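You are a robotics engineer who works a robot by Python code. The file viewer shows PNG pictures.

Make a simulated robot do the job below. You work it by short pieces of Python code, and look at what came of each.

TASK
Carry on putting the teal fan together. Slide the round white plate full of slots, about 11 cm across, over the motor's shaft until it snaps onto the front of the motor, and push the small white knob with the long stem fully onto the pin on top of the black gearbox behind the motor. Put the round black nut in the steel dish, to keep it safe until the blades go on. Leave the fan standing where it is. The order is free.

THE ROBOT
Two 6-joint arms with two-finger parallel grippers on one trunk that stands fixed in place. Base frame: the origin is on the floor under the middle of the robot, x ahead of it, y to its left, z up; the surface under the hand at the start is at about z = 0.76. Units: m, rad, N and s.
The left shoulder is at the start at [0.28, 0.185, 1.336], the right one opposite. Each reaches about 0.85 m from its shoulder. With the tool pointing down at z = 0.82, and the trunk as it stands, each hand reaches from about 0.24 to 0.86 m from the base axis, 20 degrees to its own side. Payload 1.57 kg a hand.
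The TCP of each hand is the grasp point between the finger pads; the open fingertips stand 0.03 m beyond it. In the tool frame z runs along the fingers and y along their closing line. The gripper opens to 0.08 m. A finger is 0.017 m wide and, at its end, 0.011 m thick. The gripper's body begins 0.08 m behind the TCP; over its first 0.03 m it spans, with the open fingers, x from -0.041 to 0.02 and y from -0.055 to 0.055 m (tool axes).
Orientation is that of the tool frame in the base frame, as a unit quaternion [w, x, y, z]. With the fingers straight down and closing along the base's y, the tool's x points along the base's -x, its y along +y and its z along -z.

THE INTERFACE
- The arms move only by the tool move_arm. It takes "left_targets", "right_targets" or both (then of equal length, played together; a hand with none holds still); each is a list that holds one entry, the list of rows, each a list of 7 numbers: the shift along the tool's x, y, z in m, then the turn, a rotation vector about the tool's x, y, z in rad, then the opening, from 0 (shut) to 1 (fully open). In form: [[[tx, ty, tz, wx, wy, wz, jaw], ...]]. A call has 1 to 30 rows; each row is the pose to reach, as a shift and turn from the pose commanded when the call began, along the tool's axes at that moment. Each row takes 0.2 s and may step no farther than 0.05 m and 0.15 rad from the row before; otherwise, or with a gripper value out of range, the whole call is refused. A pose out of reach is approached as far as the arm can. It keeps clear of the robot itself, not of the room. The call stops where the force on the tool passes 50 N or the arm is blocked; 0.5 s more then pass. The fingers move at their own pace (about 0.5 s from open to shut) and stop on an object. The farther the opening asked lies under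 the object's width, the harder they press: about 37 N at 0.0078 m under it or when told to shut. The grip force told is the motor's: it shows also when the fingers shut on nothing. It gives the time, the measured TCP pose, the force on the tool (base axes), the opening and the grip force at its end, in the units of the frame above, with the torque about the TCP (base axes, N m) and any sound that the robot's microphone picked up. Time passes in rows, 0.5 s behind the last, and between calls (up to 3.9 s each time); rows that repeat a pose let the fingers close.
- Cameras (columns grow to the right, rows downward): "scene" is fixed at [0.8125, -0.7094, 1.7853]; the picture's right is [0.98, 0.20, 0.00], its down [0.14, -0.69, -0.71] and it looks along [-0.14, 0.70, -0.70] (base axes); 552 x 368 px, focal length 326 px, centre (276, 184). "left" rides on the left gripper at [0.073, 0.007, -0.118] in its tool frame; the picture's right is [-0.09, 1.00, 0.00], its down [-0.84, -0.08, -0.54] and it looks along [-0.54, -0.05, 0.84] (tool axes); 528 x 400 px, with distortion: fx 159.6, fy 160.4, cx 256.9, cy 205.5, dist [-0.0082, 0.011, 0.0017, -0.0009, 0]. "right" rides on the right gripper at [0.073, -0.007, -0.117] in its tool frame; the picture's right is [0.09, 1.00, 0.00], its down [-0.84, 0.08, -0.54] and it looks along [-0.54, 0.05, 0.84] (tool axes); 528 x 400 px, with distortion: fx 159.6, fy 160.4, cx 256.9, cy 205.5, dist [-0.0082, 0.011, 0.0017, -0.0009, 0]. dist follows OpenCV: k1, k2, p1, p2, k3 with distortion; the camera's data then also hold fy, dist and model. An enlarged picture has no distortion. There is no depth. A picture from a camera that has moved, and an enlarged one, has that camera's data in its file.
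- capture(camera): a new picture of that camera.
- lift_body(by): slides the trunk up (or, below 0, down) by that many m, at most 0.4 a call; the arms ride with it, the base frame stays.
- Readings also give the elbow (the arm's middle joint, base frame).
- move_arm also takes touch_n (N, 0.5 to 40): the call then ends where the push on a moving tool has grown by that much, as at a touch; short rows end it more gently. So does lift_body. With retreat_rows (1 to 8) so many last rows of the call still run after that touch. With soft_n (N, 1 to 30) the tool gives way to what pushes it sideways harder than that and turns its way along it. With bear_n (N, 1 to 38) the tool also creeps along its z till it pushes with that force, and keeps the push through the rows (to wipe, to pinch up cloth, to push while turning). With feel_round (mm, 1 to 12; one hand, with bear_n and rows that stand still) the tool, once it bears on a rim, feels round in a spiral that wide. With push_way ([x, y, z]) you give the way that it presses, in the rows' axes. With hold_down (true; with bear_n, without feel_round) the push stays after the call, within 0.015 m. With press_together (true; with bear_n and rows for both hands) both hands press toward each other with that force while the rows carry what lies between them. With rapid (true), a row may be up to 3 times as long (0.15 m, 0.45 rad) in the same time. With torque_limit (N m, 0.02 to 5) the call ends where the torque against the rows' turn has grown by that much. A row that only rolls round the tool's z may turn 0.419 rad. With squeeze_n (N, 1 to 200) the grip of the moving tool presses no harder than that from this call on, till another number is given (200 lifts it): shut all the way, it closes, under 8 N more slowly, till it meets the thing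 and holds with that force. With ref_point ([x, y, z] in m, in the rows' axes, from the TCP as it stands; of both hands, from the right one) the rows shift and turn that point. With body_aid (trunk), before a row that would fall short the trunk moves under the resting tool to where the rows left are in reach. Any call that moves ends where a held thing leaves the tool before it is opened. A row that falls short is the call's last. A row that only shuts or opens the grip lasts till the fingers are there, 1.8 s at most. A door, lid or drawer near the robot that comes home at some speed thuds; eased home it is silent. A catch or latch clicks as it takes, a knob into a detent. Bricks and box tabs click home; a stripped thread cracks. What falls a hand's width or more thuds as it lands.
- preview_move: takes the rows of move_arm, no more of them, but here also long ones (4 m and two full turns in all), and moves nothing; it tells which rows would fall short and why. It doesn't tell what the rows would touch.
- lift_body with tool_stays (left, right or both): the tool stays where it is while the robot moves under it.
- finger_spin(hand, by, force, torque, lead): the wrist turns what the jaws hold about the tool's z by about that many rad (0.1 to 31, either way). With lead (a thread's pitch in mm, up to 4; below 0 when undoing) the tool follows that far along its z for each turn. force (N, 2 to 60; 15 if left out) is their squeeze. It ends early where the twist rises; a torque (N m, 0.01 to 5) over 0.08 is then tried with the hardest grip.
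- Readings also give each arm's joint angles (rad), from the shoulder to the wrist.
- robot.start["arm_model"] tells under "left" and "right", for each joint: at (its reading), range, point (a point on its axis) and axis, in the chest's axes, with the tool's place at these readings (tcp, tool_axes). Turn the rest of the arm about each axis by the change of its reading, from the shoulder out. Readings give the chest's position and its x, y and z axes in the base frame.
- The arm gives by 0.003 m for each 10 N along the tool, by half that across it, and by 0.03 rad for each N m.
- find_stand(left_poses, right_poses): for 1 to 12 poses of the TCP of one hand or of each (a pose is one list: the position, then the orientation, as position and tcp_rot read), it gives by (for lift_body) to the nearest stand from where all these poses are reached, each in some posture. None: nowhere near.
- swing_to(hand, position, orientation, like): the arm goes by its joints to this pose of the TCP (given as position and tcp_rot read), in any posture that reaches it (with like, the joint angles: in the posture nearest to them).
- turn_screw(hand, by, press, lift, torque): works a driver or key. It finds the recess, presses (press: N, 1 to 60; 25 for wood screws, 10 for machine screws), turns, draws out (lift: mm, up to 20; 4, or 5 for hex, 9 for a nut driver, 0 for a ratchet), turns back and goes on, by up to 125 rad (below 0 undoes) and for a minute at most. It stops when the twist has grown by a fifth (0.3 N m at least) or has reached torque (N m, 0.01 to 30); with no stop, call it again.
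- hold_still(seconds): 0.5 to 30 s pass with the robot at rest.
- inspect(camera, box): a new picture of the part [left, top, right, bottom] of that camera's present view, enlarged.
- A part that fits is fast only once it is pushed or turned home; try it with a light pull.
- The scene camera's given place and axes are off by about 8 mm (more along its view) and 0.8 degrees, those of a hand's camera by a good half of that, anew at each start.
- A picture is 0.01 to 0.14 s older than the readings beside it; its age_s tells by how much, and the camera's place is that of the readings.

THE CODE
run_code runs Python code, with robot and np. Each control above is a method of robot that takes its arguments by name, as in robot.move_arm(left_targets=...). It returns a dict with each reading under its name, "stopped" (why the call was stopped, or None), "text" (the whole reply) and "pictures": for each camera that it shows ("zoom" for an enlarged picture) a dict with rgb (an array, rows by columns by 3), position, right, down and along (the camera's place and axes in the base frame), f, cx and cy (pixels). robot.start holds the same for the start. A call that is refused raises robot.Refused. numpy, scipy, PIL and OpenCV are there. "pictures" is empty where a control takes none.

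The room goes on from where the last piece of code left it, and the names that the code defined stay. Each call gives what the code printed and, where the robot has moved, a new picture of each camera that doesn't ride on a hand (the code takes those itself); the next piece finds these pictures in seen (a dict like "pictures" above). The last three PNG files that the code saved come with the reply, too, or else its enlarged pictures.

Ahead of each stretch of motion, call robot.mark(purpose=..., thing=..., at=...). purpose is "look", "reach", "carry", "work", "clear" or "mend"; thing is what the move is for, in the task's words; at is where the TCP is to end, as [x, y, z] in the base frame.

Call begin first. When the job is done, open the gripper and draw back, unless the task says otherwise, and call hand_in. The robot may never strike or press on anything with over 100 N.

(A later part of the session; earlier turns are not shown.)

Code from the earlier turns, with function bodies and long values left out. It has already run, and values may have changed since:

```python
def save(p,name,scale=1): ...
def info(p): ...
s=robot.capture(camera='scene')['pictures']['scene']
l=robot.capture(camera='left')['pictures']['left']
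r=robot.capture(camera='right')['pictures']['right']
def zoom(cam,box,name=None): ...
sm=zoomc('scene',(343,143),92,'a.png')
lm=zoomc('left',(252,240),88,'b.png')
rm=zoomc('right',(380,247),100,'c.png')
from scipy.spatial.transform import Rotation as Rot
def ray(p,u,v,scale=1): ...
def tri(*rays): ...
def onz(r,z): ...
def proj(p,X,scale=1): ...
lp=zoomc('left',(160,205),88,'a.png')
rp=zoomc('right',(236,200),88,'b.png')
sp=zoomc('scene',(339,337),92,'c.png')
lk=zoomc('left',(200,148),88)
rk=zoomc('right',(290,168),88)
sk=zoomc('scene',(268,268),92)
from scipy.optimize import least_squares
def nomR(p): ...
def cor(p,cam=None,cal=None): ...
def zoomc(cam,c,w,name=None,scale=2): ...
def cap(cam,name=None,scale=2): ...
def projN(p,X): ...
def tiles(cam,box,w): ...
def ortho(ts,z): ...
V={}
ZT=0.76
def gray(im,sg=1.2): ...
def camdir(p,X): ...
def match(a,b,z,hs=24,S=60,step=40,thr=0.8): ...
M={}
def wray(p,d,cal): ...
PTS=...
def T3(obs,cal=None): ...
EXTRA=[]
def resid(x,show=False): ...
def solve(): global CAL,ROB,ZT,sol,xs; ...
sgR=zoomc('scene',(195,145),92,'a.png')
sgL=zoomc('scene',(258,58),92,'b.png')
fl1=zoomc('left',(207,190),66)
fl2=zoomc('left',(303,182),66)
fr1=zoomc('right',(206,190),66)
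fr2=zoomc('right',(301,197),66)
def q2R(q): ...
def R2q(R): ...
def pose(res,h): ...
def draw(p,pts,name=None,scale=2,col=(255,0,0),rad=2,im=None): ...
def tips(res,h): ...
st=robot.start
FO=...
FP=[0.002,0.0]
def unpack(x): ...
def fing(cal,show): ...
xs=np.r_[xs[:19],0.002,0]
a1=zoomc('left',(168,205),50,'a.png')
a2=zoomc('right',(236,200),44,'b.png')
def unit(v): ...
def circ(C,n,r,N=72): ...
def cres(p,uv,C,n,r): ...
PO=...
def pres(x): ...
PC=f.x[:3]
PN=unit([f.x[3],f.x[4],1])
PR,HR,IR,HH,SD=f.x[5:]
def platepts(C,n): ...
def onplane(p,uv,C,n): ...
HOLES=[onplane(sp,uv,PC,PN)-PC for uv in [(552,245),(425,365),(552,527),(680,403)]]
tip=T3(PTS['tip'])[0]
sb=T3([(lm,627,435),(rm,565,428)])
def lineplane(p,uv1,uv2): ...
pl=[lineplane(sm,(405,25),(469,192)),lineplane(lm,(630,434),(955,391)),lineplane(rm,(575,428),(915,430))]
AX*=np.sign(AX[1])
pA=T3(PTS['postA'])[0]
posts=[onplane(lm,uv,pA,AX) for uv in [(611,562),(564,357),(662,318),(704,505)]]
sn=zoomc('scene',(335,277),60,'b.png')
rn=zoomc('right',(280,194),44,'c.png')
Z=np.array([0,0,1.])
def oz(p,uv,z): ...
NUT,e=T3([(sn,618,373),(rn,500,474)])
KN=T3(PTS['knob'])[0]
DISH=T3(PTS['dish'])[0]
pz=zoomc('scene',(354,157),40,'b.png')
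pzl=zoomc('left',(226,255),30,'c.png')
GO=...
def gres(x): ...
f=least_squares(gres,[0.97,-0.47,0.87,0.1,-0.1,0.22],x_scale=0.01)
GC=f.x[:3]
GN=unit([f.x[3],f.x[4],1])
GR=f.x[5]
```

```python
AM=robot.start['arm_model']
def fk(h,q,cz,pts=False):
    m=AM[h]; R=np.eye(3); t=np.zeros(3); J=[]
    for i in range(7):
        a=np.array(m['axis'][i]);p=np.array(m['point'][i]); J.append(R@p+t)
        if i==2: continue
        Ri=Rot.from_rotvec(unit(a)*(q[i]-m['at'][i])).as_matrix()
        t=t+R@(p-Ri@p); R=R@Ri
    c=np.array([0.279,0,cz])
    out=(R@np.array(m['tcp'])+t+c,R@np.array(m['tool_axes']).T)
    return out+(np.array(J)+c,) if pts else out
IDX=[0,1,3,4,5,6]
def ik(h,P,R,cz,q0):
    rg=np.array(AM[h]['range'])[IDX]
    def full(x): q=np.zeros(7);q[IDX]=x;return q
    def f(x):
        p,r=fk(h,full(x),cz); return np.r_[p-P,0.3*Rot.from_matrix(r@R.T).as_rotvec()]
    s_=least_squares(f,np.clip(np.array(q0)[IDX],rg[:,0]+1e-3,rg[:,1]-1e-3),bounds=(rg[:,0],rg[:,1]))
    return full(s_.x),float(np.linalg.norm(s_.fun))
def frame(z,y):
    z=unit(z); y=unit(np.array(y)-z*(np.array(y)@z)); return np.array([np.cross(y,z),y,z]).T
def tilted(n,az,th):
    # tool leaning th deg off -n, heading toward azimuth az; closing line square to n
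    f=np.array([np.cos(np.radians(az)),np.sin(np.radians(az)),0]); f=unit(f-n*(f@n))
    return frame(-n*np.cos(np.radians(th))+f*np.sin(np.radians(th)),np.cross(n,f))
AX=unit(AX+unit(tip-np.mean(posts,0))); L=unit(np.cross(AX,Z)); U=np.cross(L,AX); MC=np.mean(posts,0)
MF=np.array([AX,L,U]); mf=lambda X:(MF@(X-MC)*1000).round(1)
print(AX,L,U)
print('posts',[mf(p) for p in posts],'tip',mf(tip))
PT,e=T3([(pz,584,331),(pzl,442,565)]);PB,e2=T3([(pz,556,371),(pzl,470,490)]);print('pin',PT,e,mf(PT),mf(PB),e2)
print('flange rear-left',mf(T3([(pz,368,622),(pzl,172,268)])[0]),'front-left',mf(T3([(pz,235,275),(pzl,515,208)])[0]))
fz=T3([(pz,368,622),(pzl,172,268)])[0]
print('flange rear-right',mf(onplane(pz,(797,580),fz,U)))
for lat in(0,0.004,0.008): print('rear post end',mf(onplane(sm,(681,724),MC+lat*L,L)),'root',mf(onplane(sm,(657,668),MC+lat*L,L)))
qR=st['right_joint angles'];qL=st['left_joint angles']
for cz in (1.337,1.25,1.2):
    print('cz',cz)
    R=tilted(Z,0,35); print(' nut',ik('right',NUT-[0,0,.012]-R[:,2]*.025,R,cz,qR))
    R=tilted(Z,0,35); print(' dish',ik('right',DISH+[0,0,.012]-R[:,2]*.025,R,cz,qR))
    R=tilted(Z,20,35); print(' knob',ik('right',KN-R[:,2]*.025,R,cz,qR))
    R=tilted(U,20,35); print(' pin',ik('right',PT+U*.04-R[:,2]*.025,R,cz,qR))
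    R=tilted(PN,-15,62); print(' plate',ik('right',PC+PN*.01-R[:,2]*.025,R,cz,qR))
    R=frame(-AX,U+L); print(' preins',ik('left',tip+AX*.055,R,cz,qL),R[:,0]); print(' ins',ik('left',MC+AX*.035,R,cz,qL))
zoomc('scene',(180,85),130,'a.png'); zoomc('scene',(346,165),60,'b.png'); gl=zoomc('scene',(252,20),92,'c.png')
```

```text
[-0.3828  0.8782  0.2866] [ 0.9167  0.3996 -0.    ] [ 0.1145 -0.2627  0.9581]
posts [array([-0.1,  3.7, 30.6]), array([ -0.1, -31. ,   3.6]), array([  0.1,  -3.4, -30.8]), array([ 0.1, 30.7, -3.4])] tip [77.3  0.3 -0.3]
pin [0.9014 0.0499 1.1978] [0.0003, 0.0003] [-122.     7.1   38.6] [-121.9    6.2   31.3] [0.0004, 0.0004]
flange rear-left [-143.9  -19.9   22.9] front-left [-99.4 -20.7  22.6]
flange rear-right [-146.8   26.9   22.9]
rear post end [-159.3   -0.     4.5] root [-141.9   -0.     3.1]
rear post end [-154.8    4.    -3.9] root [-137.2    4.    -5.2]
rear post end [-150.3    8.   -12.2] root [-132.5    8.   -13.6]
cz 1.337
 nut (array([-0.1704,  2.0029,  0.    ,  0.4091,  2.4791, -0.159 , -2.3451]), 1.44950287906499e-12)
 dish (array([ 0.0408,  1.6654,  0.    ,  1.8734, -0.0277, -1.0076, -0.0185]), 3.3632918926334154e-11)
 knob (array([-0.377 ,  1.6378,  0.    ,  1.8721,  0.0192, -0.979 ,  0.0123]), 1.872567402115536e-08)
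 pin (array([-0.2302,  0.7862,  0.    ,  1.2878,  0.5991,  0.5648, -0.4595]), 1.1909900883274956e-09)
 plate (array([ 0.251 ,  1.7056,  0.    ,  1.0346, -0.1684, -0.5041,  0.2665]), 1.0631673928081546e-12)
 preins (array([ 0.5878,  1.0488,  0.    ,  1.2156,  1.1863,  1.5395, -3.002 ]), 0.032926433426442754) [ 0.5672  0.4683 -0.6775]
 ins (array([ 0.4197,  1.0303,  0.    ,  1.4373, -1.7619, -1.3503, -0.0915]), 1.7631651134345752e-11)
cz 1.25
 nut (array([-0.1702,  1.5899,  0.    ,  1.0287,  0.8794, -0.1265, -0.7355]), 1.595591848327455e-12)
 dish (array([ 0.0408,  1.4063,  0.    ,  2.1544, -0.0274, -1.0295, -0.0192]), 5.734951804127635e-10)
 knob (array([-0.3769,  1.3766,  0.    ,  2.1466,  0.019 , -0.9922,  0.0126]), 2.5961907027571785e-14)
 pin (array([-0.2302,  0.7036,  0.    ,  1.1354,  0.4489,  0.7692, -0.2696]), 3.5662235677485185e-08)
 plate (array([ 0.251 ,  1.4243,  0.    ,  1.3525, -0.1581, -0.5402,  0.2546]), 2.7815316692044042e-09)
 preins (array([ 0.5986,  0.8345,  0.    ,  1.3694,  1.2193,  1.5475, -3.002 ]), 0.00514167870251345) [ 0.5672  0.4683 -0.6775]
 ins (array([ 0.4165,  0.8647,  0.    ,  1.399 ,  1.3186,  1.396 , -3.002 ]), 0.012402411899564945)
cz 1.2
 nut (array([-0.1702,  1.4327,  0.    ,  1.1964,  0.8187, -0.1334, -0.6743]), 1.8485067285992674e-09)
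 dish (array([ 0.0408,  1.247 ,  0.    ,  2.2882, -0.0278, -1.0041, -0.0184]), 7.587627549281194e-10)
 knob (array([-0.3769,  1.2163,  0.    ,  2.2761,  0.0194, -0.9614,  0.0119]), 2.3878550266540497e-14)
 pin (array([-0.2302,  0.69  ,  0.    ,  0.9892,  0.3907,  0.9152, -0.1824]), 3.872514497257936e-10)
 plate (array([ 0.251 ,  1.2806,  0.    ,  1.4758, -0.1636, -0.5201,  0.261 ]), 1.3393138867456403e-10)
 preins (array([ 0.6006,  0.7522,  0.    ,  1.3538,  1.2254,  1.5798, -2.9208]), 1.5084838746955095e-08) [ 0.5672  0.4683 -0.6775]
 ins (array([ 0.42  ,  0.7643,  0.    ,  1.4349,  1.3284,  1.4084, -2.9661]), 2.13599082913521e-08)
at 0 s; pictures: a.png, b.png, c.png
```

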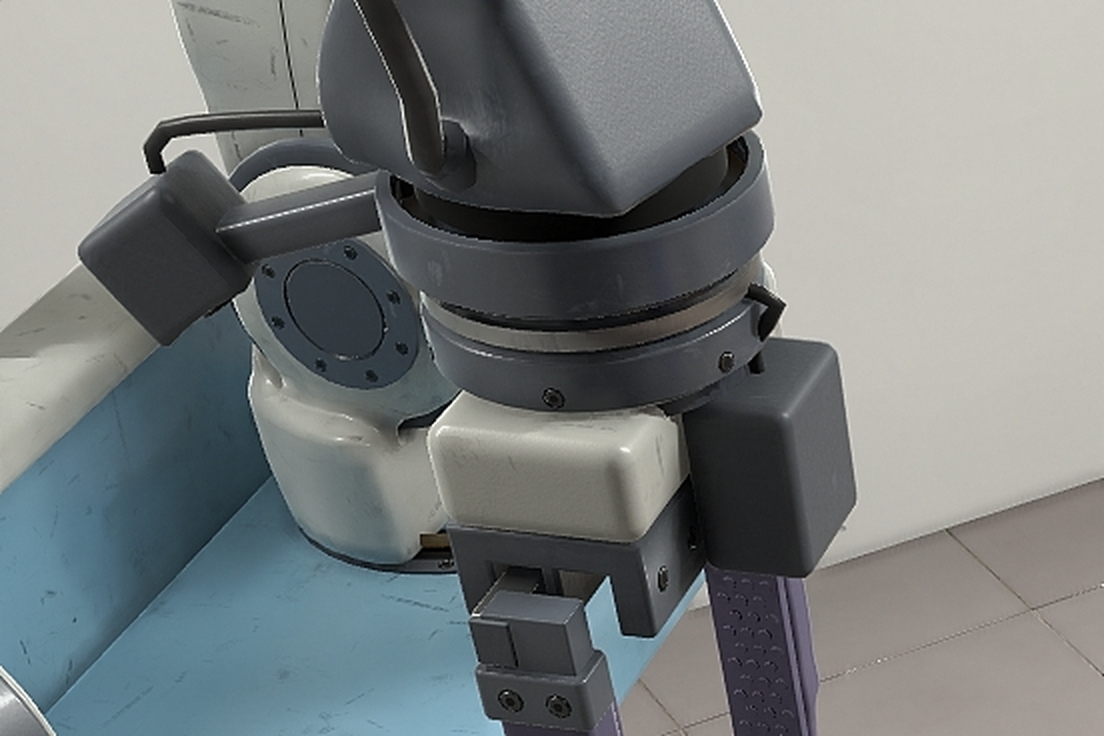

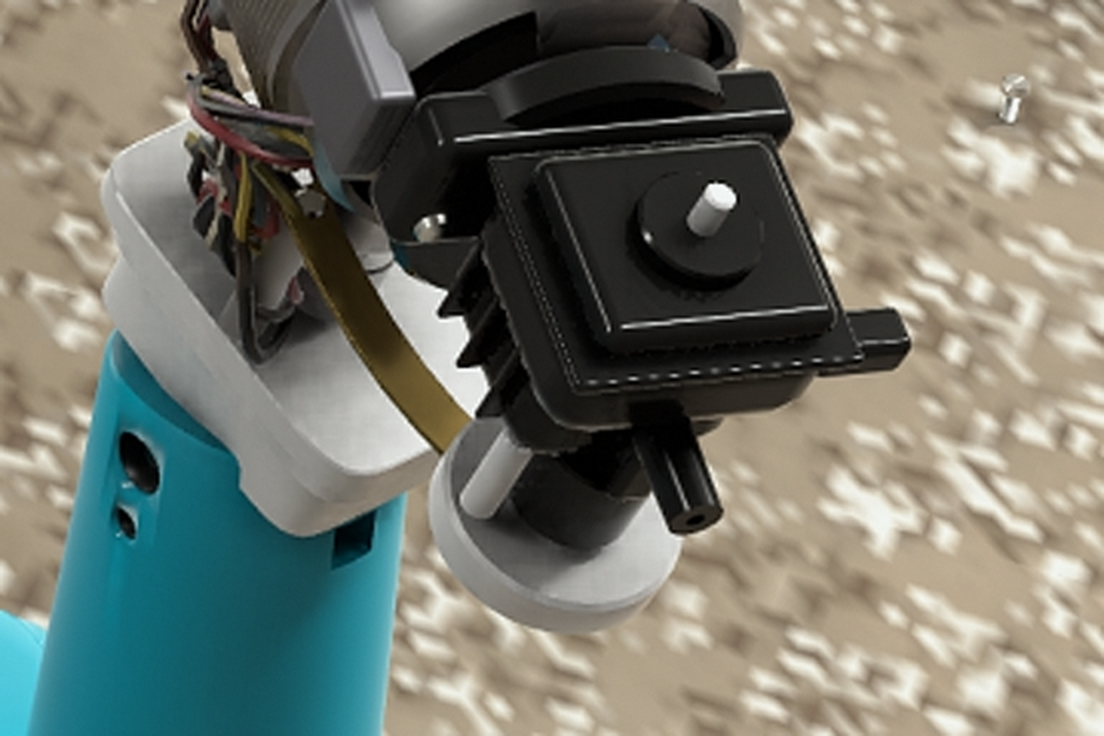

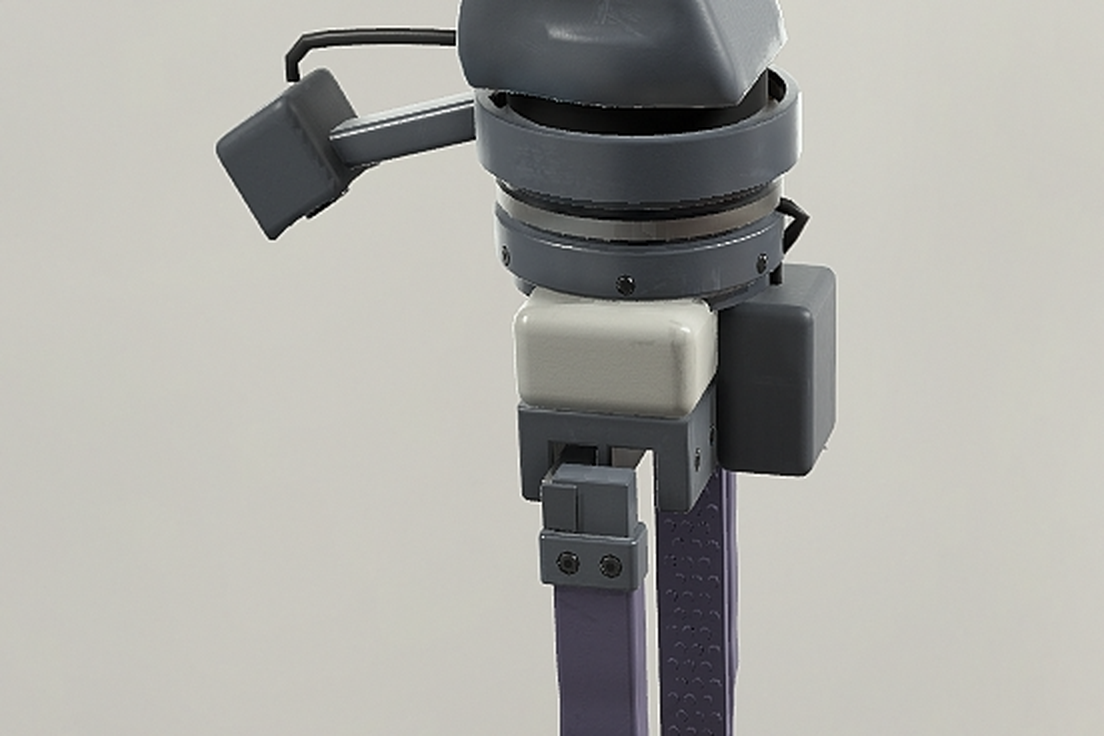

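```python
from scipy.interpolate import BSpline
a_=np.radians(6.5); U,L=U*np.cos(a_)+L*np.sin(a_),L*np.cos(a_)-U*np.sin(a_); MF=np.array([AX,L,U])
print(U,L,'pin',mf(PT),mf(PB))
S=dict(robot.start); CMD={h:pose(S,h) for h in('left','right')}; JAW={'left':1.0,'right':1.0}
def cz(): return S['chest position'][2]
def qnow(h): return ik(h,*CMD[h],cz(),S[h+'_joint angles'])[0]
def IK(h,P,R,q0):
    q,e=ik(h,P,R,cz(),q0); assert e<1e-4,('ik',e,q); return q
def jspline(h,qs,N=300):
    qs=np.array(qs);k=min(3,len(qs)-1);n=len(qs)
    sp_=BSpline(np.r_[[0]*k,np.linspace(0,1,n-k+1),[1]*k],qs,k)
    Q=sp_(np.linspace(0,1,N)); return [fk(h,q,cz()) for q in Q],Q
def cspline(poses,N=200):
    R0=poses[0][1]; c=np.array([np.r_[P,Rot.from_matrix(R@R0.T).as_rotvec()] for P,R in poses]);k=min(3,len(c)-1);n=len(c)
    sp_=BSpline(np.r_[[0]*k,np.linspace(0,1,n-k+1),[1]*k],c,k)
    return [(x[:3],Rot.from_rotvec(x[3:]).as_matrix()@R0) for x in sp_(np.linspace(0,1,N))],None
def timed(path,v=0.045,w=0.135,ramp=(3,4),n=None):
    ps,Q=path
    P=np.array([p for p,_ in ps]);Rs=Rot.from_matrix(np.array([r_ for _,r_ in ps]))
    d=np.maximum(np.linalg.norm(np.diff(P,axis=0),axis=1)/v,(Rs[1:]*Rs[:-1].inv()).magnitude()/w)
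    if Q is not None: d=np.maximum(d,np.abs(np.diff(Q,axis=0)).max(1)/0.2)
    s_=np.r_[0,np.cumsum(d+1e-9)]
    prof=lambda n:np.minimum(1,np.minimum((np.arange(n)+.7)/ramp[0],(n-np.arange(n)-.5)/ramp[1]))
    if n is None:
        n=1
        while prof(n).sum()<s_[-1]: n+=1
    u=np.cumsum(prof(n));u=np.minimum(u/u[-1]*s_[-1],s_[-1])
    from scipy.spatial.transform import Slerp
    Ri=Slerp(s_,Rs)(u).as_matrix()
    return [(np.array([np.interp(x,s_,P[:,i]) for i in range(3)]),Ri[j]) for j,x in enumerate(u)]
def mkrows(h,ps,jaw=None):
    P0,R0=CMD[h]; jaw=JAW[h] if jaw is None else jaw
    js=list(jaw) if np.ndim(jaw) else [jaw]*len(ps)
    return [[float(x) for x in np.r_[R0.T@(P-P0),Rot.from_matrix(R0.T@R).as_rotvec(),j]] for (P,R),j in zip(ps,js)]
def go(left=None,right=None,lj=None,rj=None,quiet=False,**kw):
    global S
    a={};rows={}
    for h,ps,j in(('left',left,lj),('right',right,rj)):
        if ps is not None: rows[h]=mkrows(h,ps,j); a[h+'_targets']=[rows[h]]
    res=robot.move_arm(**a,**kw); S=res
    for h,ps in(('left',left),('right',right)):
        if ps is None: continue
        JAW[h]=rows[h][-1][6]; P,R=pose(res,h)
        err=P-ps[-1][0]; er=Rot.from_matrix(R@ps[-1][1].T).as_rotvec()
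        CMD[h]=ps[-1] if(res['stopped'] is None and 'bear_n' not in kw and np.linalg.norm(err)<0.008) else (P,R)
        print(h,'at',P,'err mm',(err*1000).round(1),'rot',er.round(3),'F',res[h+'_wrist_force'],'w',res[h+'_width'],'g',res[h+'_grip_force'])
    if not quiet: print(res['text'])
    return res
GP=np.array([[x,y,z] for x in(-.009,.009) for y in(-.04,.04) for z in(.03,0,-.04)]+[[x,y,z] for x in(-.02,.02) for y in(-.056,.056) for z in(-.08,-.11)]+[[-.043,0,-.09],[-.043,0,-.135],[.085,0,-.11],[.1,0,-.135],[.08,.02,-.13],[.08,-.02,-.13]]+[[x,y,z] for x,y in((.045,0),(-.045,0),(0,.045),(0,-.045)) for z in(-.15,-.22,-.26)])
def segd(X,a,b):
    t=np.clip((X-a)@(b-a)/((b-a)@(b-a)),0,1); return np.linalg.norm(X-a-t[:,None]*(b-a),axis=1)
def clear(ps,extra=None):
    G=GP if extra is None else np.vstack([GP,extra])
    X=np.vstack([P+G@R.T for P,R in ps]); o={}
    o['table']=(X[:,2]-0.76).min()
    o['col']=(segd(X,np.array([.85,.135,.78]),np.array([.85,.135,1.1]))-.05).min()
    o['motor']=(segd(X,MC-.04*AX,MC-.12*AX)-.05).min(); o['shaft']=segd(X,MC,tip).min()-.004
    hh=(X-GC)@GN; rr=np.linalg.norm(X-GC-hh[:,None]*GN,axis=1); o['rim']=np.hypot(hh,rr-GR).min()
    o['dish']=np.hypot(X[:,2]-.80,np.linalg.norm((X-DISH)[:,:2],axis=1)-.075).min()
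    o['knob']=np.linalg.norm(X-KN,axis=1).min()-.009
    return {k:round(float(v),3) for k,v in o.items()}
# plate grasp by the right hand
def hubgrasp(C,n,az,th,cl=0.002,fwd=0.002):
    R=tilted(n,az,th); f=np.cross(R[:,1],n)
    corner=C+n*cl+f*fwd
    return corner-R@np.array([0.0085,0,0.03]),R
for az in(-30,-15,5):
  for th in(55,62):
    g=hubgrasp(PC,PN,az,th); print(az,th,IK('right',*g,[.25,1.7,0,1,-.1,-.5,.2]),clear([g])['rim'])
def handover(Ch,alpha,yaw,th,pitch=0):
    Rl=Rot.from_euler('xyz',[-alpha,pitch,yaw],degrees=True).as_matrix()@np.diag([-1.,1,-1]); n=-Rl[:,2]; f=Rl[:,1]
    Rr=frame(-n*np.cos(np.radians(th))+f*np.sin(np.radians(th)),np.cross(n,f))
    return (Ch+n*0.032,Rl),(Ch+n*.002+f*.002-Rr@np.array([.0085,0,.03]),Rr)
for th in(55,62):
    gl_,gr_=handover(np.array([.62,.03,1.08]),35,0,th)
    print(th,ik('left',*gl_,cz(),qL),ik('right',*gr_,cz(),[0,1.2,0,1.8,-1,-.5,0]))
    print(robot.preview_move(left_targets=[mkrows('left',[(gl_[0]-gl_[1][:,2]*d,gl_[1]) for d in(.15,.06,.03,.015,0)],.75)],right_targets=[mkrows('right',[gr_]*5,.57)])['text'])
```

```text
[ 0.2175 -0.2158  0.9519] [ 0.8978  0.4268 -0.1085] pin [-122.     2.7   39.2] [-121.9    2.6   31.8]
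-30 55 [ 0.1531  1.6792  0.      0.932   0.7625 -0.2685 -0.4093] 0.034
-30 62 [ 0.1326  1.7068  0.      0.9794  0.5728 -0.4509 -0.2008] 0.029
-15 55 [ 0.2585  1.6756  0.      0.9784 -0.3384 -0.3059  0.4264] 0.032
-15 62 [ 0.2515  1.7055  0.      1.0272 -0.1715 -0.4968  0.2695] 0.03
5 55 [ 0.3928  1.7734  0.      0.7741 -1.3097 -0.4953  1.07  ] 0.012
5 62 [ 0.4037  1.8036  0.      0.8182 -1.0231 -0.6045  0.7828] 0.021
55 (array([-0.022 ,  0.701 ,  0.    ,  2.207 ,  1.2708,  0.6437, -1.175 ]), 4.589841120391065e-09) (array([-0.3861,  0.6421,  0.    ,  2.1121, -2.211 , -0.4061,  1.0897]), 8.661764731037889e-09)
every row is in reach
62 (array([-0.022 ,  0.701 ,  0.    ,  2.207 ,  1.2708,  0.6437, -1.175 ]), 4.589841120391065e-09) (array([-0.3111,  0.66  ,  0.    ,  2.1487, -1.9255, -0.479 ,  0.7418]), 1.2059384143815017e-11)
every row is in reach
at 0 s; pictures: scene
```

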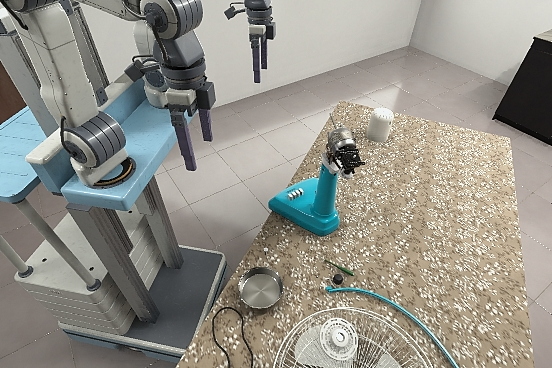

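```python
for th in(20,40,48):
    gl_,gr_=handover(np.array([.62,.03,1.08]),35,0,th)
    print(th,robot.preview_move(left_targets=[mkrows('left',[(gl_[0]-gl_[1][:,2]*d,gl_[1]) for d in(.15,.06,.03,.015,0)],.75)],right_targets=[mkrows('right',[gr_]*5,.57)])['text'])
NB=np.array([NUT[0],NUT[1]+0.0005,0.76])
gN=hubgrasp(NB,Z,7.6,48,cl=0.005,fwd=0.002)
qN=IK('right',*gN,[-.13,1.9,0,.8,0,-.3,0]); print(gN[0],qN)
preN=(gN[0]+np.array([-0.025,-0.0033,0.05]),gN[1]); qpN=IK('right',*preN,qN)
q2=IK('right',gN[0]+np.array([-0.06,-0.008,0.13]),gN[1],qpN); print(qpN,q2)
path=jspline('right',[qnow('right'),q2,qpN]); ps=timed(path); print(len(ps),clear(ps)); print(np.array([p for p,_ in ps])[::3])
print(robot.preview_move(right_targets=[mkrows('right',ps,.54)])['text'])
```

```text
20 left hand would fall short: row 5 (row 5: the arm would meet the other arm; short by 0.016 m and 0.0 rad; another posture of the arm reaches the last pose; with body_aid the robot looks for a place from which the rows are in reach)
right hand would fall short: row 1, 2, 3, 4 (row 1: the arm would meet the other arm; short by 0.04 m and 0.14 rad; the last pose is in reach with the trunk moved by 0.05 m; with body_aid the robot looks for a place from which the rows are in reach)
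40 every row is in reach
48 every row is in reach
[ 0.9048 -0.1011  0.7914] [-0.1336  1.9678  0.      0.6568  0.002  -0.3206 -0.0012]
[-0.1337  1.6969  0.      1.1542  0.0014 -0.5471 -0.0004] [-0.1337  1.407   0.      1.6021  0.0011 -0.705  -0.    ]
20 {'table': 0.055, 'col': 0.141, 'motor': 0.126, 'shaft': 0.274, 'rim': 0.101, 'dish': 0.058, 'knob': 0.116}
[[ 0.5856 -0.2576  1.4201]
 [ 0.6748 -0.2568  1.3588]
 [ 0.7701 -0.2408  1.2698]
 [ 0.8436 -0.2096  1.1655]
 [ 0.8854 -0.1675  1.0485]
 [ 0.8876 -0.1238  0.9248]
 [ 0.8789 -0.1047  0.8458]]
every row is in reach
at 0 s; pictures: scene
```

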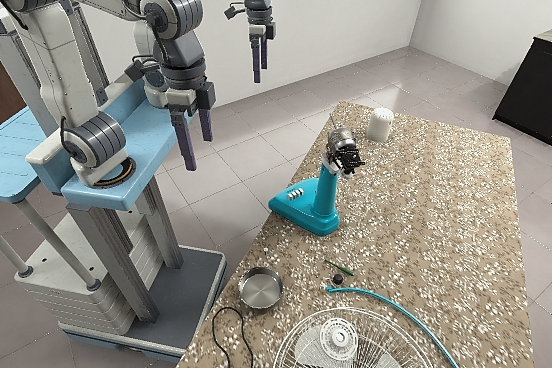

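```python
robot.mark(purpose='reach',thing='round black nut',at=gN[0].tolist())
go(right=ps,rj=np.linspace(1,.54,len(ps)-4).tolist()+[.54]*4)
r1=zoomc('right',(255,180),160)
draw(r1,np.vstack([circ(NUT,Z,.0121,24),tips(S,'right')]),'a.png')
s1=zoomc('scene',(335,268),92); draw(s1,np.vstack([circ(NUT,Z,.0121,24),tips(S,'right')]),'b.png');
```

```text
right at [ 0.8788 -0.1044  0.8416] err mm [-1.  -0.   0.2] rot [-0.     0.004  0.005] F [0.0, -0.1, -0.5] w 0.0429 g 0.0
clock: 4.7
left_position: [0.5977, 0.176, 1.3835]
left_tcp_rot: [0.0, 0.0, 1.0, -0.001]
left_wrist_force: [-0.3, 0.3, -0.2]
left_wrist_torque: [0.0, 0.01, 0.0]
left_width: 0.0798
left_grip_force: 0.0
left_joint angles: [-0.03, -0.017, 0.0, 1.901, 0.0, 1.257, 0.03]
left_elbow: [0.3109, 0.1842, 1.6649]
right_position: [0.8788, -0.1044, 0.8416]
right_tcp_rot: [0.404, -0.063, 0.912, 0.028]
right_wrist_force: [0.0, -0.1, -0.5]
right_wrist_torque: [-0.04, -0.04, 0.03]
right_width: 0.0429
right_grip_force: 0.0
right_joint angles: [-0.131, 1.686, 0.0, 1.173, -0.009, -0.552, 0.002]
right_elbow: [0.6006, -0.1417, 1.2627]
right joints allow a turn about the tool's z of: [2.967, -2.967]
trunk travel left (down, up): [-0.931, 0.059]
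chest position: [0.279, -0.0002, 1.3373]
chest axes: [[1.0, 0.0, -0.0001], [0.0, 1.0, 0.0], [0.0001, 0.0, 1.0]]
at 5 s; pictures: scene, a.png, b.png
```

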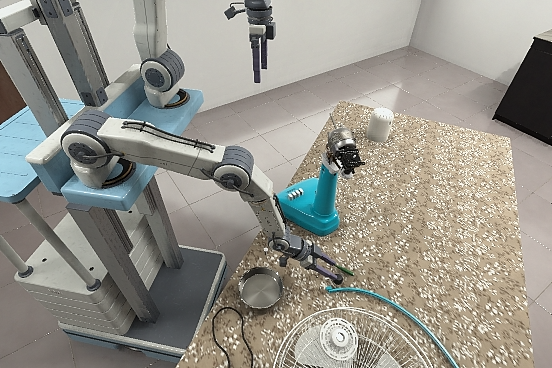

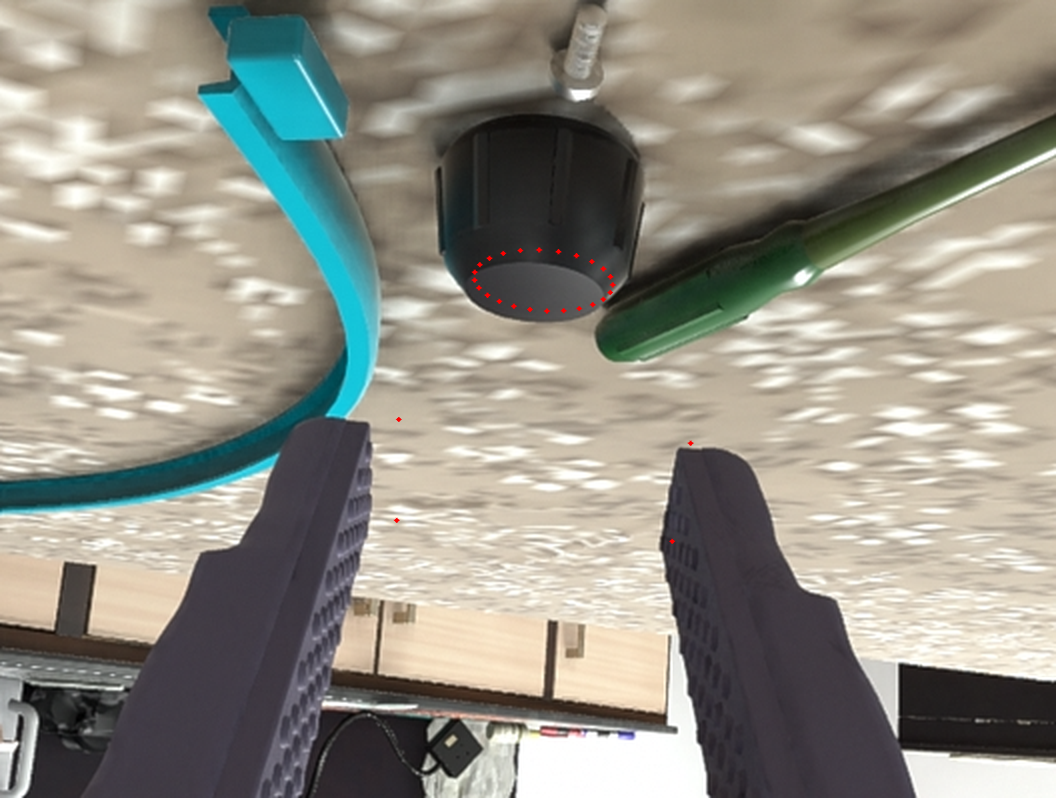

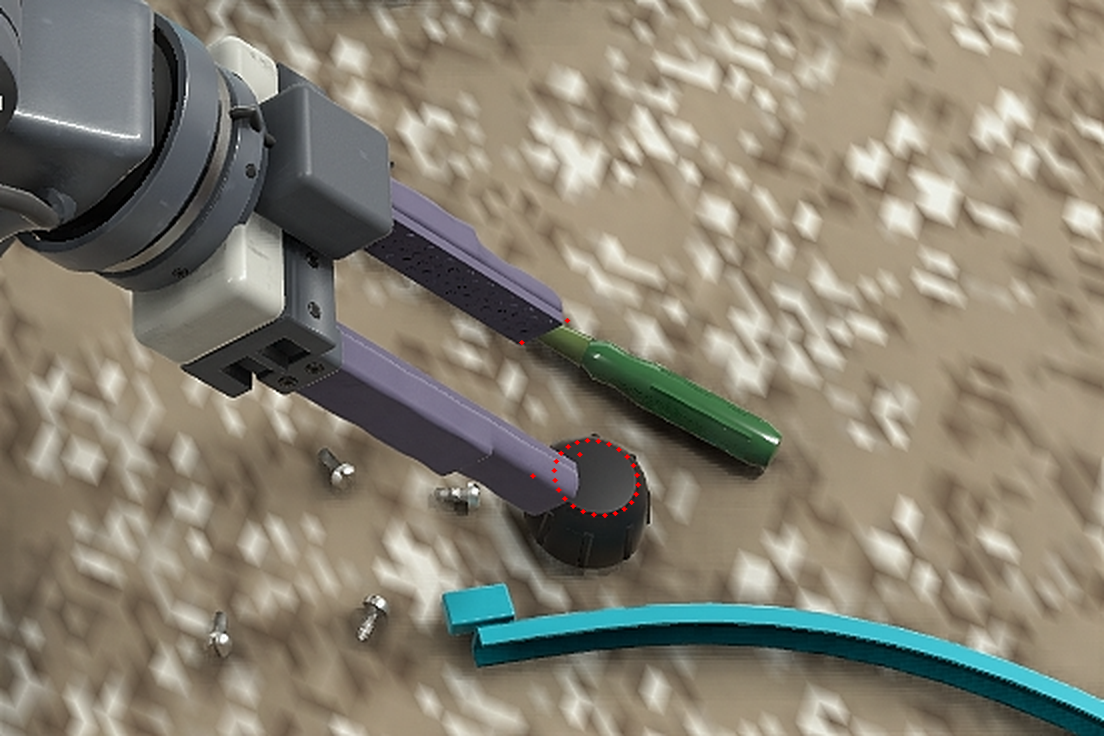

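```python
c=robot.capture(camera='right'); print(c.keys()); print(c['text'])
def camtool(p,res,h):
    P,R=pose(res,h); return R.T@(p['position']-P),R.T@nomR(p)
print(camtool(r,st,'right')); print(camtool(r1,S,'right')); print(camtool(c['pictures']['right'],S,'right'))
print(camtool(l,st,'left')); print(camtool(cap('left'),S,'left'))
print(info(r1))
f1=zoomc('right',(255,194),66); draw(f1,tips(S,'right'),'a.png');
```

```text
dict_keys(['stopped', 'text', 'taken', 'pictures'])
taken
(array([ 0.0735, -0.0051, -0.1169]), array([[ 0.0944, -0.8381, -0.5373],
       [ 0.9955,  0.0791,  0.0514],
       [-0.0006, -0.5398,  0.8418]]))
(array([ 0.0739, -0.0079, -0.1176]), array([[ 0.0922, -0.837 , -0.5393],
       [ 0.9957,  0.0777,  0.0497],
       [ 0.0003, -0.5416,  0.8406]]))
(array([ 0.0739, -0.0079, -0.1176]), array([[ 0.0922, -0.837 , -0.5393],
       [ 0.9957,  0.0777,  0.0497],
       [ 0.0003, -0.5416,  0.8406]]))
(array([ 0.0728,  0.0074, -0.1172]), array([[-0.0926, -0.8378, -0.5381],
       [ 0.9957, -0.0791, -0.0482],
       [-0.0022, -0.5402,  0.8415]]))
(array([ 0.0728,  0.0074, -0.1171]), array([[-0.0926, -0.8378, -0.5381],
       [ 0.9957, -0.0791, -0.0482],
       [-0.0022, -0.5402,  0.8415]]))
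{'position': array([ 0.7444, -0.131 ,  0.8659]), 'right': array([-0.1982,  0.9778, -0.0683]), 'down': array([0.1491, 0.099 , 0.9839]), 'along': array([ 0.9688,  0.1848, -0.1654]), 'f': 522.8, 'cx': 269.5, 'cy': 283.5, 'age_s': 0.034, 'cam': 'right'}
at 5 s; pictures: a.png
```

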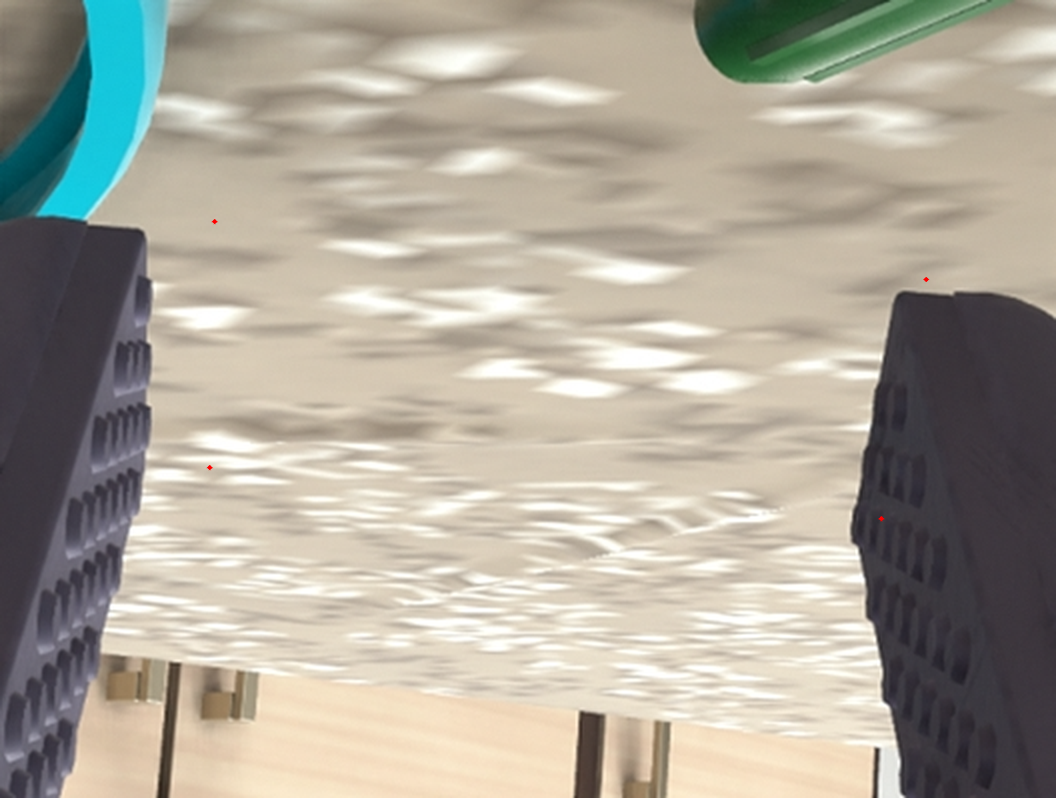

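```python
MOUNT={'right':(np.array([0.073,-0.007,-0.117]),camtool(r,st,'right')[1]),'left':(np.array([0.073,0.007,-0.1175]),camtool(l,st,'left')[1])}
def fix(p,res):
    h=p['cam']
    if h=='scene': return p
    P,R=pose(res,h); p['position']=P+R@MOUNT[h][0]; p['right'],p['down'],p['along']=(R@MOUNT[h][1]).T; p['tool']=(P,R); return p
for p in [l,lm,lp,lk,r,rm,rp,rk,fl1,fl2,fr1,fr2,a1,a2,rn,pzl]+V['l0']+V['r0']: fix(p,st)
for p in (r1,f1): fix(p,S)
_zc2=zoomc
def zoomc(cam,c,w,name=None,scale=2): return fix(_zc2(cam,c,w,name,scale),S)
_cap=cap
def cap(cam,name=None,scale=2): return fix(_cap(cam,name,scale),S)
FULL={'scene':s,'left':dict(l),'right':dict(r)}
def zat(cam,X,w,name=None): return zoomc(cam,proj(cor(fix(FULL[cam],S)),X),w,name)
S1=S
FO+= [(f1,S1,'right',1,-1,146,229),(f1,S1,'right',1,1,896,292),(f1,S1,'right',-1,1,853,530),(s1,S1,'right',1,1,521,342),(s1,S1,'right',-1,1,563,320)]
PTS['nut']=[(sn,618,373),(rn,500,474),(r1,544,292)]
V['r1']=[zoomc('right',(264,100),264),zoomc('right',(132,100),264),zoomc('right',(396,100),264)]
solve()
O={k:ortho(v,ZT) for k,v in V.items()}
for a,b in (('s','l0'),('s','r0'),('l0','r0')): M[a,b]=match(a,b,ZT,S=10)
for a,b in (('r1','s'),('r1','r0')): M[a,b]=match(a,b,ZT,S=10,step=20,hs=16,thr=0.88)
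solve()
draw(r1,np.vstack([circ(T3(PTS['nut'])[0],Z,.0121,24),tips(S,'right')]),'a.png');
```

```text
('s', 'l0') 221 median mm 0.2455538483330668
('s', 'r0') 272 median mm 0.3174925061517408
('l0', 'r0') 301 median mm 0.25241191125776646
tip [0.8141 0.2326 1.2182] [0.0004, 0.0002, 0.0005]
cross [0.8336 0.1883 1.2036] [0.0009, 0.0003, 0.001]
pintop [0.9008 0.0504 1.1982] [0.0005, 0.0005]
hub [ 0.9265 -0.3303  0.8539] [0.0001, 0.0004, 0.0003]
dish [ 0.666  -0.1945  0.7722] [0.0, 0.0002, 0.0002]
knob [ 0.6495 -0.0422  0.791 ] [0.0003, 0.0003, 0.0003]
postA [0.8508 0.1582 1.2254] [0.0002, 0.0004, 0.0003]
postB [0.8164 0.1512 1.199 ] [0.0002, 0.0005, 0.0004]
nut [ 0.9191 -0.0981  0.7817] [0.0012, 0.0007, 0.0018]
fing [0.8152 0.8981 0.5861 0.8131 0.8094 0.5733 0.519  0.7264 0.4196 0.7979
 0.555  0.9818 0.7508 0.5616 0.446  0.7483 0.7733] [np.float64(0.001088271013177118), np.float64(-0.0008308665799375363)]
{'scene': array([-0.0026, -0.0017, -0.0098,  0.0127,  0.0089,  0.    ]), 'left': array([ 0.0015,  0.0021,  0.0046, -0.007 , -0.0042, -0.0011]), 'right': array([ 0.002 , -0.0049,  0.0068, -0.0001,  0.0051,  0.0034])} 0.7604148994338575
sd [0.0008 0.0006 0.0007 0.0005 0.0007 0.0007 0.0002 0.0004 0.0006 0.0005
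 0.0007 0.0007 0.0002 0.0004 0.0007 0.0005 0.0006 0.0007 0.0008 0.0002
 0.0005]
('s', 'l0') 236 median mm 0.17628938220555326
('s', 'r0') 258 median mm 0.18784071264326901
('l0', 'r0') 285 median mm 0.24699566919658136
('r1', 's') 182 median mm 0.41676001693358145
('r1', 'r0') 118 median mm 0.5898622556311027
tip [0.814  0.2332 1.2182] [0.0004, 0.0003, 0.0005]
cross [0.8336 0.1889 1.2037] [0.0009, 0.0004, 0.0009]
pintop [0.9008 0.0509 1.1982] [0.0006, 0.0006]
hub [ 0.927  -0.3294  0.8532] [0.0001, 0.0004, 0.0005]
dish [ 0.6663 -0.1937  0.7716] [0.0, 0.0003, 0.0002]
knob [ 0.6497 -0.0414  0.7904] [0.0004, 0.0003, 0.0003]
postA [0.8507 0.1587 1.2255] [0.0002, 0.0004, 0.0002]
postB [0.8164 0.1518 1.199 ] [0.0002, 0.0004, 0.0004]
nut [ 0.9193 -0.0975  0.7817] [0.001, 0.0003, 0.0013]
fing [0.975  0.9139 1.2318 1.3392 0.8264 0.8161 0.8686 1.0152 0.8521 1.2124
 1.0128 1.4817 0.6554 0.8153 0.6156 0.8624 0.5664] [np.float64(0.0011161259172714258), np.float64(-0.0006175066951122883)]
{'scene': array([-0.0032, -0.0008, -0.0095,  0.0136,  0.0096, -0.0008]), 'left': array([ 0.0013,  0.0021,  0.0041, -0.0068, -0.0024, -0.0012]), 'right': array([ 0.0017, -0.0052,  0.0073, -0.0006,  0.0066,  0.0034])} 0.7597382458792853
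sd [0.0005 0.0004 0.0005 0.0003 0.0005 0.0003 0.0002 0.0003 0.0003 0.0004
 0.0003 0.0003 0.0001 0.0003 0.0003 0.0003 0.0002 0.0003 0.0002 0.0001
 0.0004]
at 5 s; pictures: a.png
```

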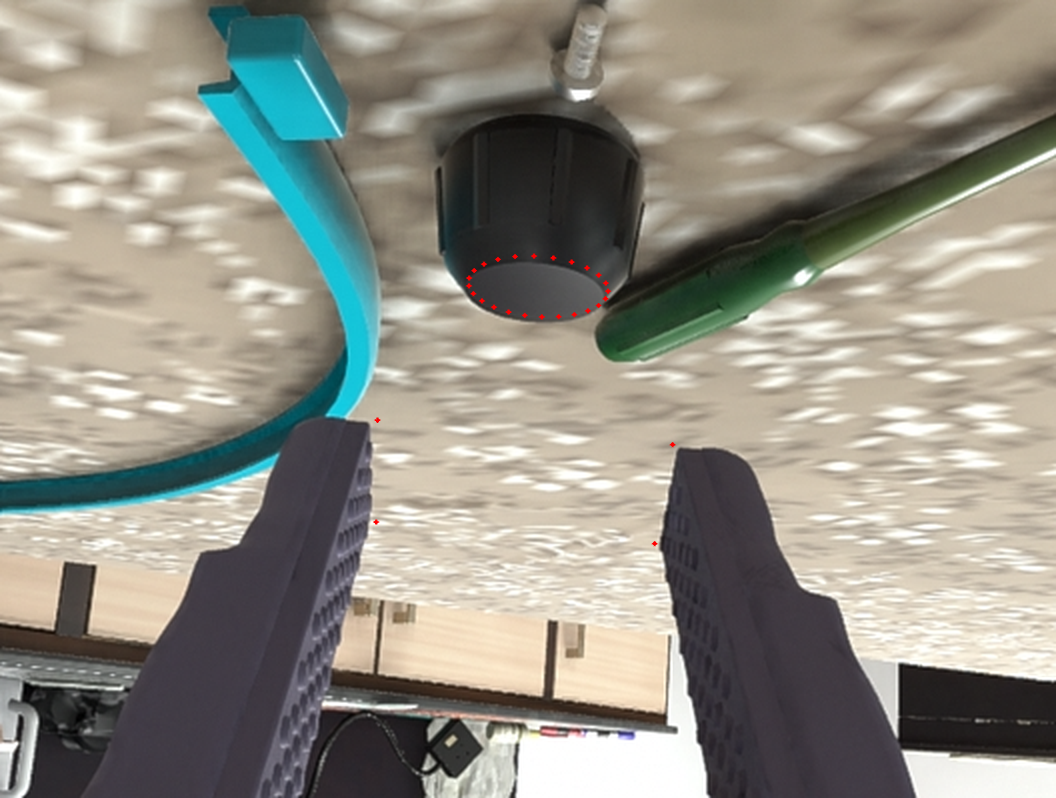

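```python
def rebase(h): CMD[h]=pose(S,h)
def near(p,uv,X):
    o,d=ray(cor(p),*uv,2); return o+d*((X-o)@d)
NUT=near(r1,(544,292),T3(PTS['nut'])[0]); print(NUT)
NB=np.array([NUT[0],NUT[1]+0.0003,0.7605]); gN=hubgrasp(NB,Z,7.6,48,cl=0.005,fwd=0.003)
rebase('right')
ps=timed(cspline([CMD['right'],(gN[0]+[-0.008,-0.001,0.025],gN[1]),gN]),v=0.016,ramp=(2,3))
go(right=ps,quiet=True)
print(S['stopped'])
if S['stopped'] is None and np.linalg.norm(S['right_wrist_force'])<4:
    go(right=[CMD['right']],rj=0.0,squeeze_n=20)
zoomc('right',(255,190),160,'a.png'); zat('scene',NUT,92,'b.png');
```

```text
[ 0.9194 -0.0964  0.7822]
right at [ 0.9068 -0.0955  0.7929] err mm [0.9 2.4 1. ] rot [ 0.002 -0.002 -0.003] F [0.2, 0.6, 0.5] w 0.0429 g 0.1
None
right at [ 0.907  -0.0954  0.7927] err mm [1.1 2.5 0.8] rot [ 0.002 -0.002 -0.003] F [-0.1, -0.1, 1.1] w 0.0347 g 17.2
clock: 7.2
left_position: [0.5977, 0.176, 1.3835]
left_tcp_rot: [0.0, 0.0, 1.0, -0.001]
left_wrist_force: [0.2, -1.4, 0.1]
left_mean force: [0.24, -0.04, 0.19]
left_wrist_torque: [0.0, -0.01, 0.0]
left_width: 0.0798
left_grip_force: 0.1
left_joint angles: [-0.03, -0.017, 0.0, 1.901, 0.0, 1.257, 0.03]
left_elbow: [0.3109, 0.1842, 1.6649]
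right_position: [0.907, -0.0954, 0.7927]
right_tcp_rot: [0.407, -0.059, 0.911, 0.027]
right_wrist_force: [-0.1, -0.1, 1.1]
right_mean force: [-0.32, 0.0, 0.11]
right_wrist_torque: [0.0, 0.01, -0.01]
right_width: 0.0347
right_grip_force: 17.2
right_joint angles: [-0.145, 1.96, 0.0, 0.667, 0.038, -0.328, -0.024]
right_elbow: [0.5677, -0.1427, 1.1786]
right joints allow a turn about the tool's z of: [2.967, -2.967]
trunk travel left (down, up): [-0.931, 0.059]
chest position: [0.279, -0.0002, 1.3374]
chest axes: [[1.0, 0.0, -0.0001], [0.0, 1.0, 0.0], [0.0001, 0.0, 1.0]]
at 7 s; pictures: scene, a.png, b.png
```

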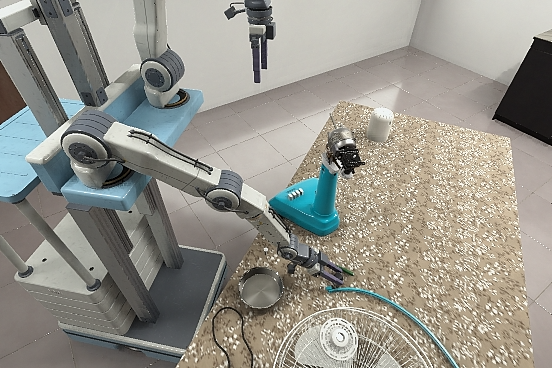

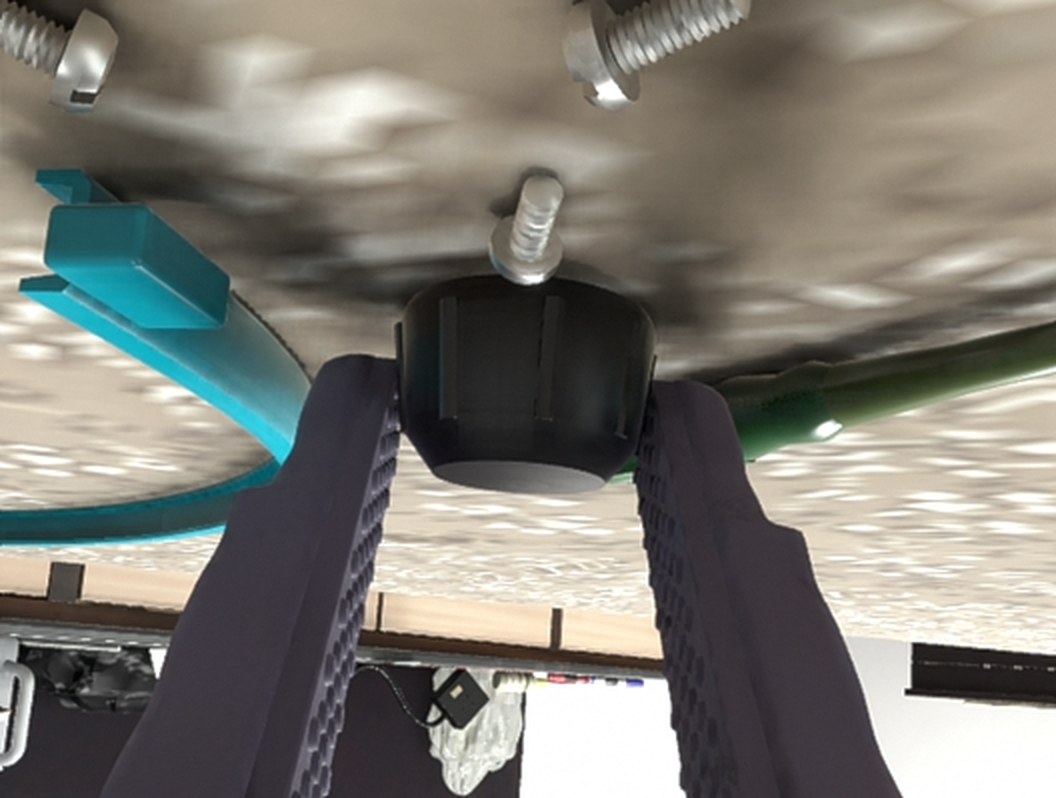

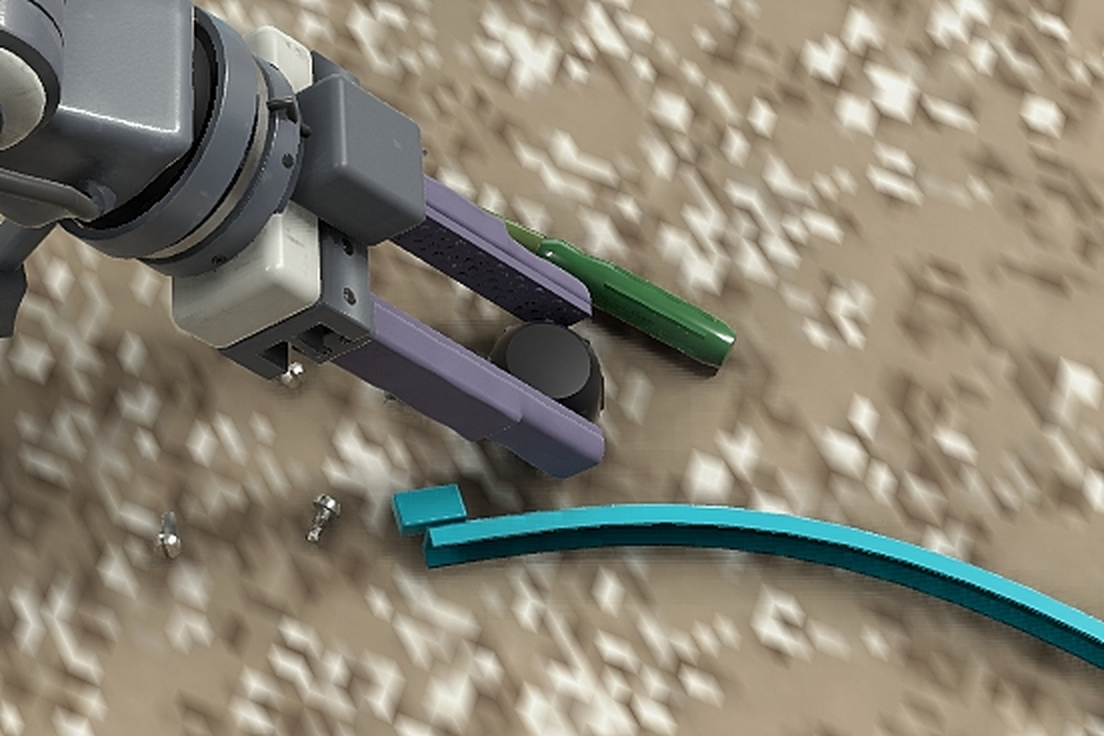

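```python
DISH=T3(PTS['dish'])[0]; KN=T3(PTS['knob'])[0]
gD=hubgrasp(DISH+[0.005,0,0],Z,0,48,cl=0.005,fwd=0.003)
up=lambda g,d,n=Z:(g[0]+np.array(n)*d,g[1])
ps=timed(cspline([CMD['right'],up(gN,.06),up(gN,.10),up(gD,.09),up(gD,.055),up(gD,.008)]),v=0.04); print(len(ps),clear(ps))
pv=robot.preview_move(right_targets=[mkrows('right',ps)])['text']; print(pv)
if 'every row' in pv:
    robot.mark(purpose='carry',thing='round black nut',at=gD[0].tolist())
    go(right=ps,quiet=True)
    if S['stopped'] is None:
        go(right=[up(gD,.008-.003*i) for i in range(1,8)],touch_n=2.5)
zoomc('right',(255,190),160,'a.png'); zat('scene',DISH,92,'b.png');
```

```text
14 {'table': 0.014, 'col': 0.133, 'motor': 0.195, 'shaft': 0.32, 'rim': 0.104, 'dish': 0.03, 'knob': 0.104}
every row is in reach
right at [ 0.66   -0.1893  0.823 ] err mm [ 2.3  4.4 12. ] rot [ 0.002 -0.014 -0.004] F [-0.7, -0.1, 3.2] w 0.0065 g 0.0
at 11 s; pictures: scene, a.png, b.png
```

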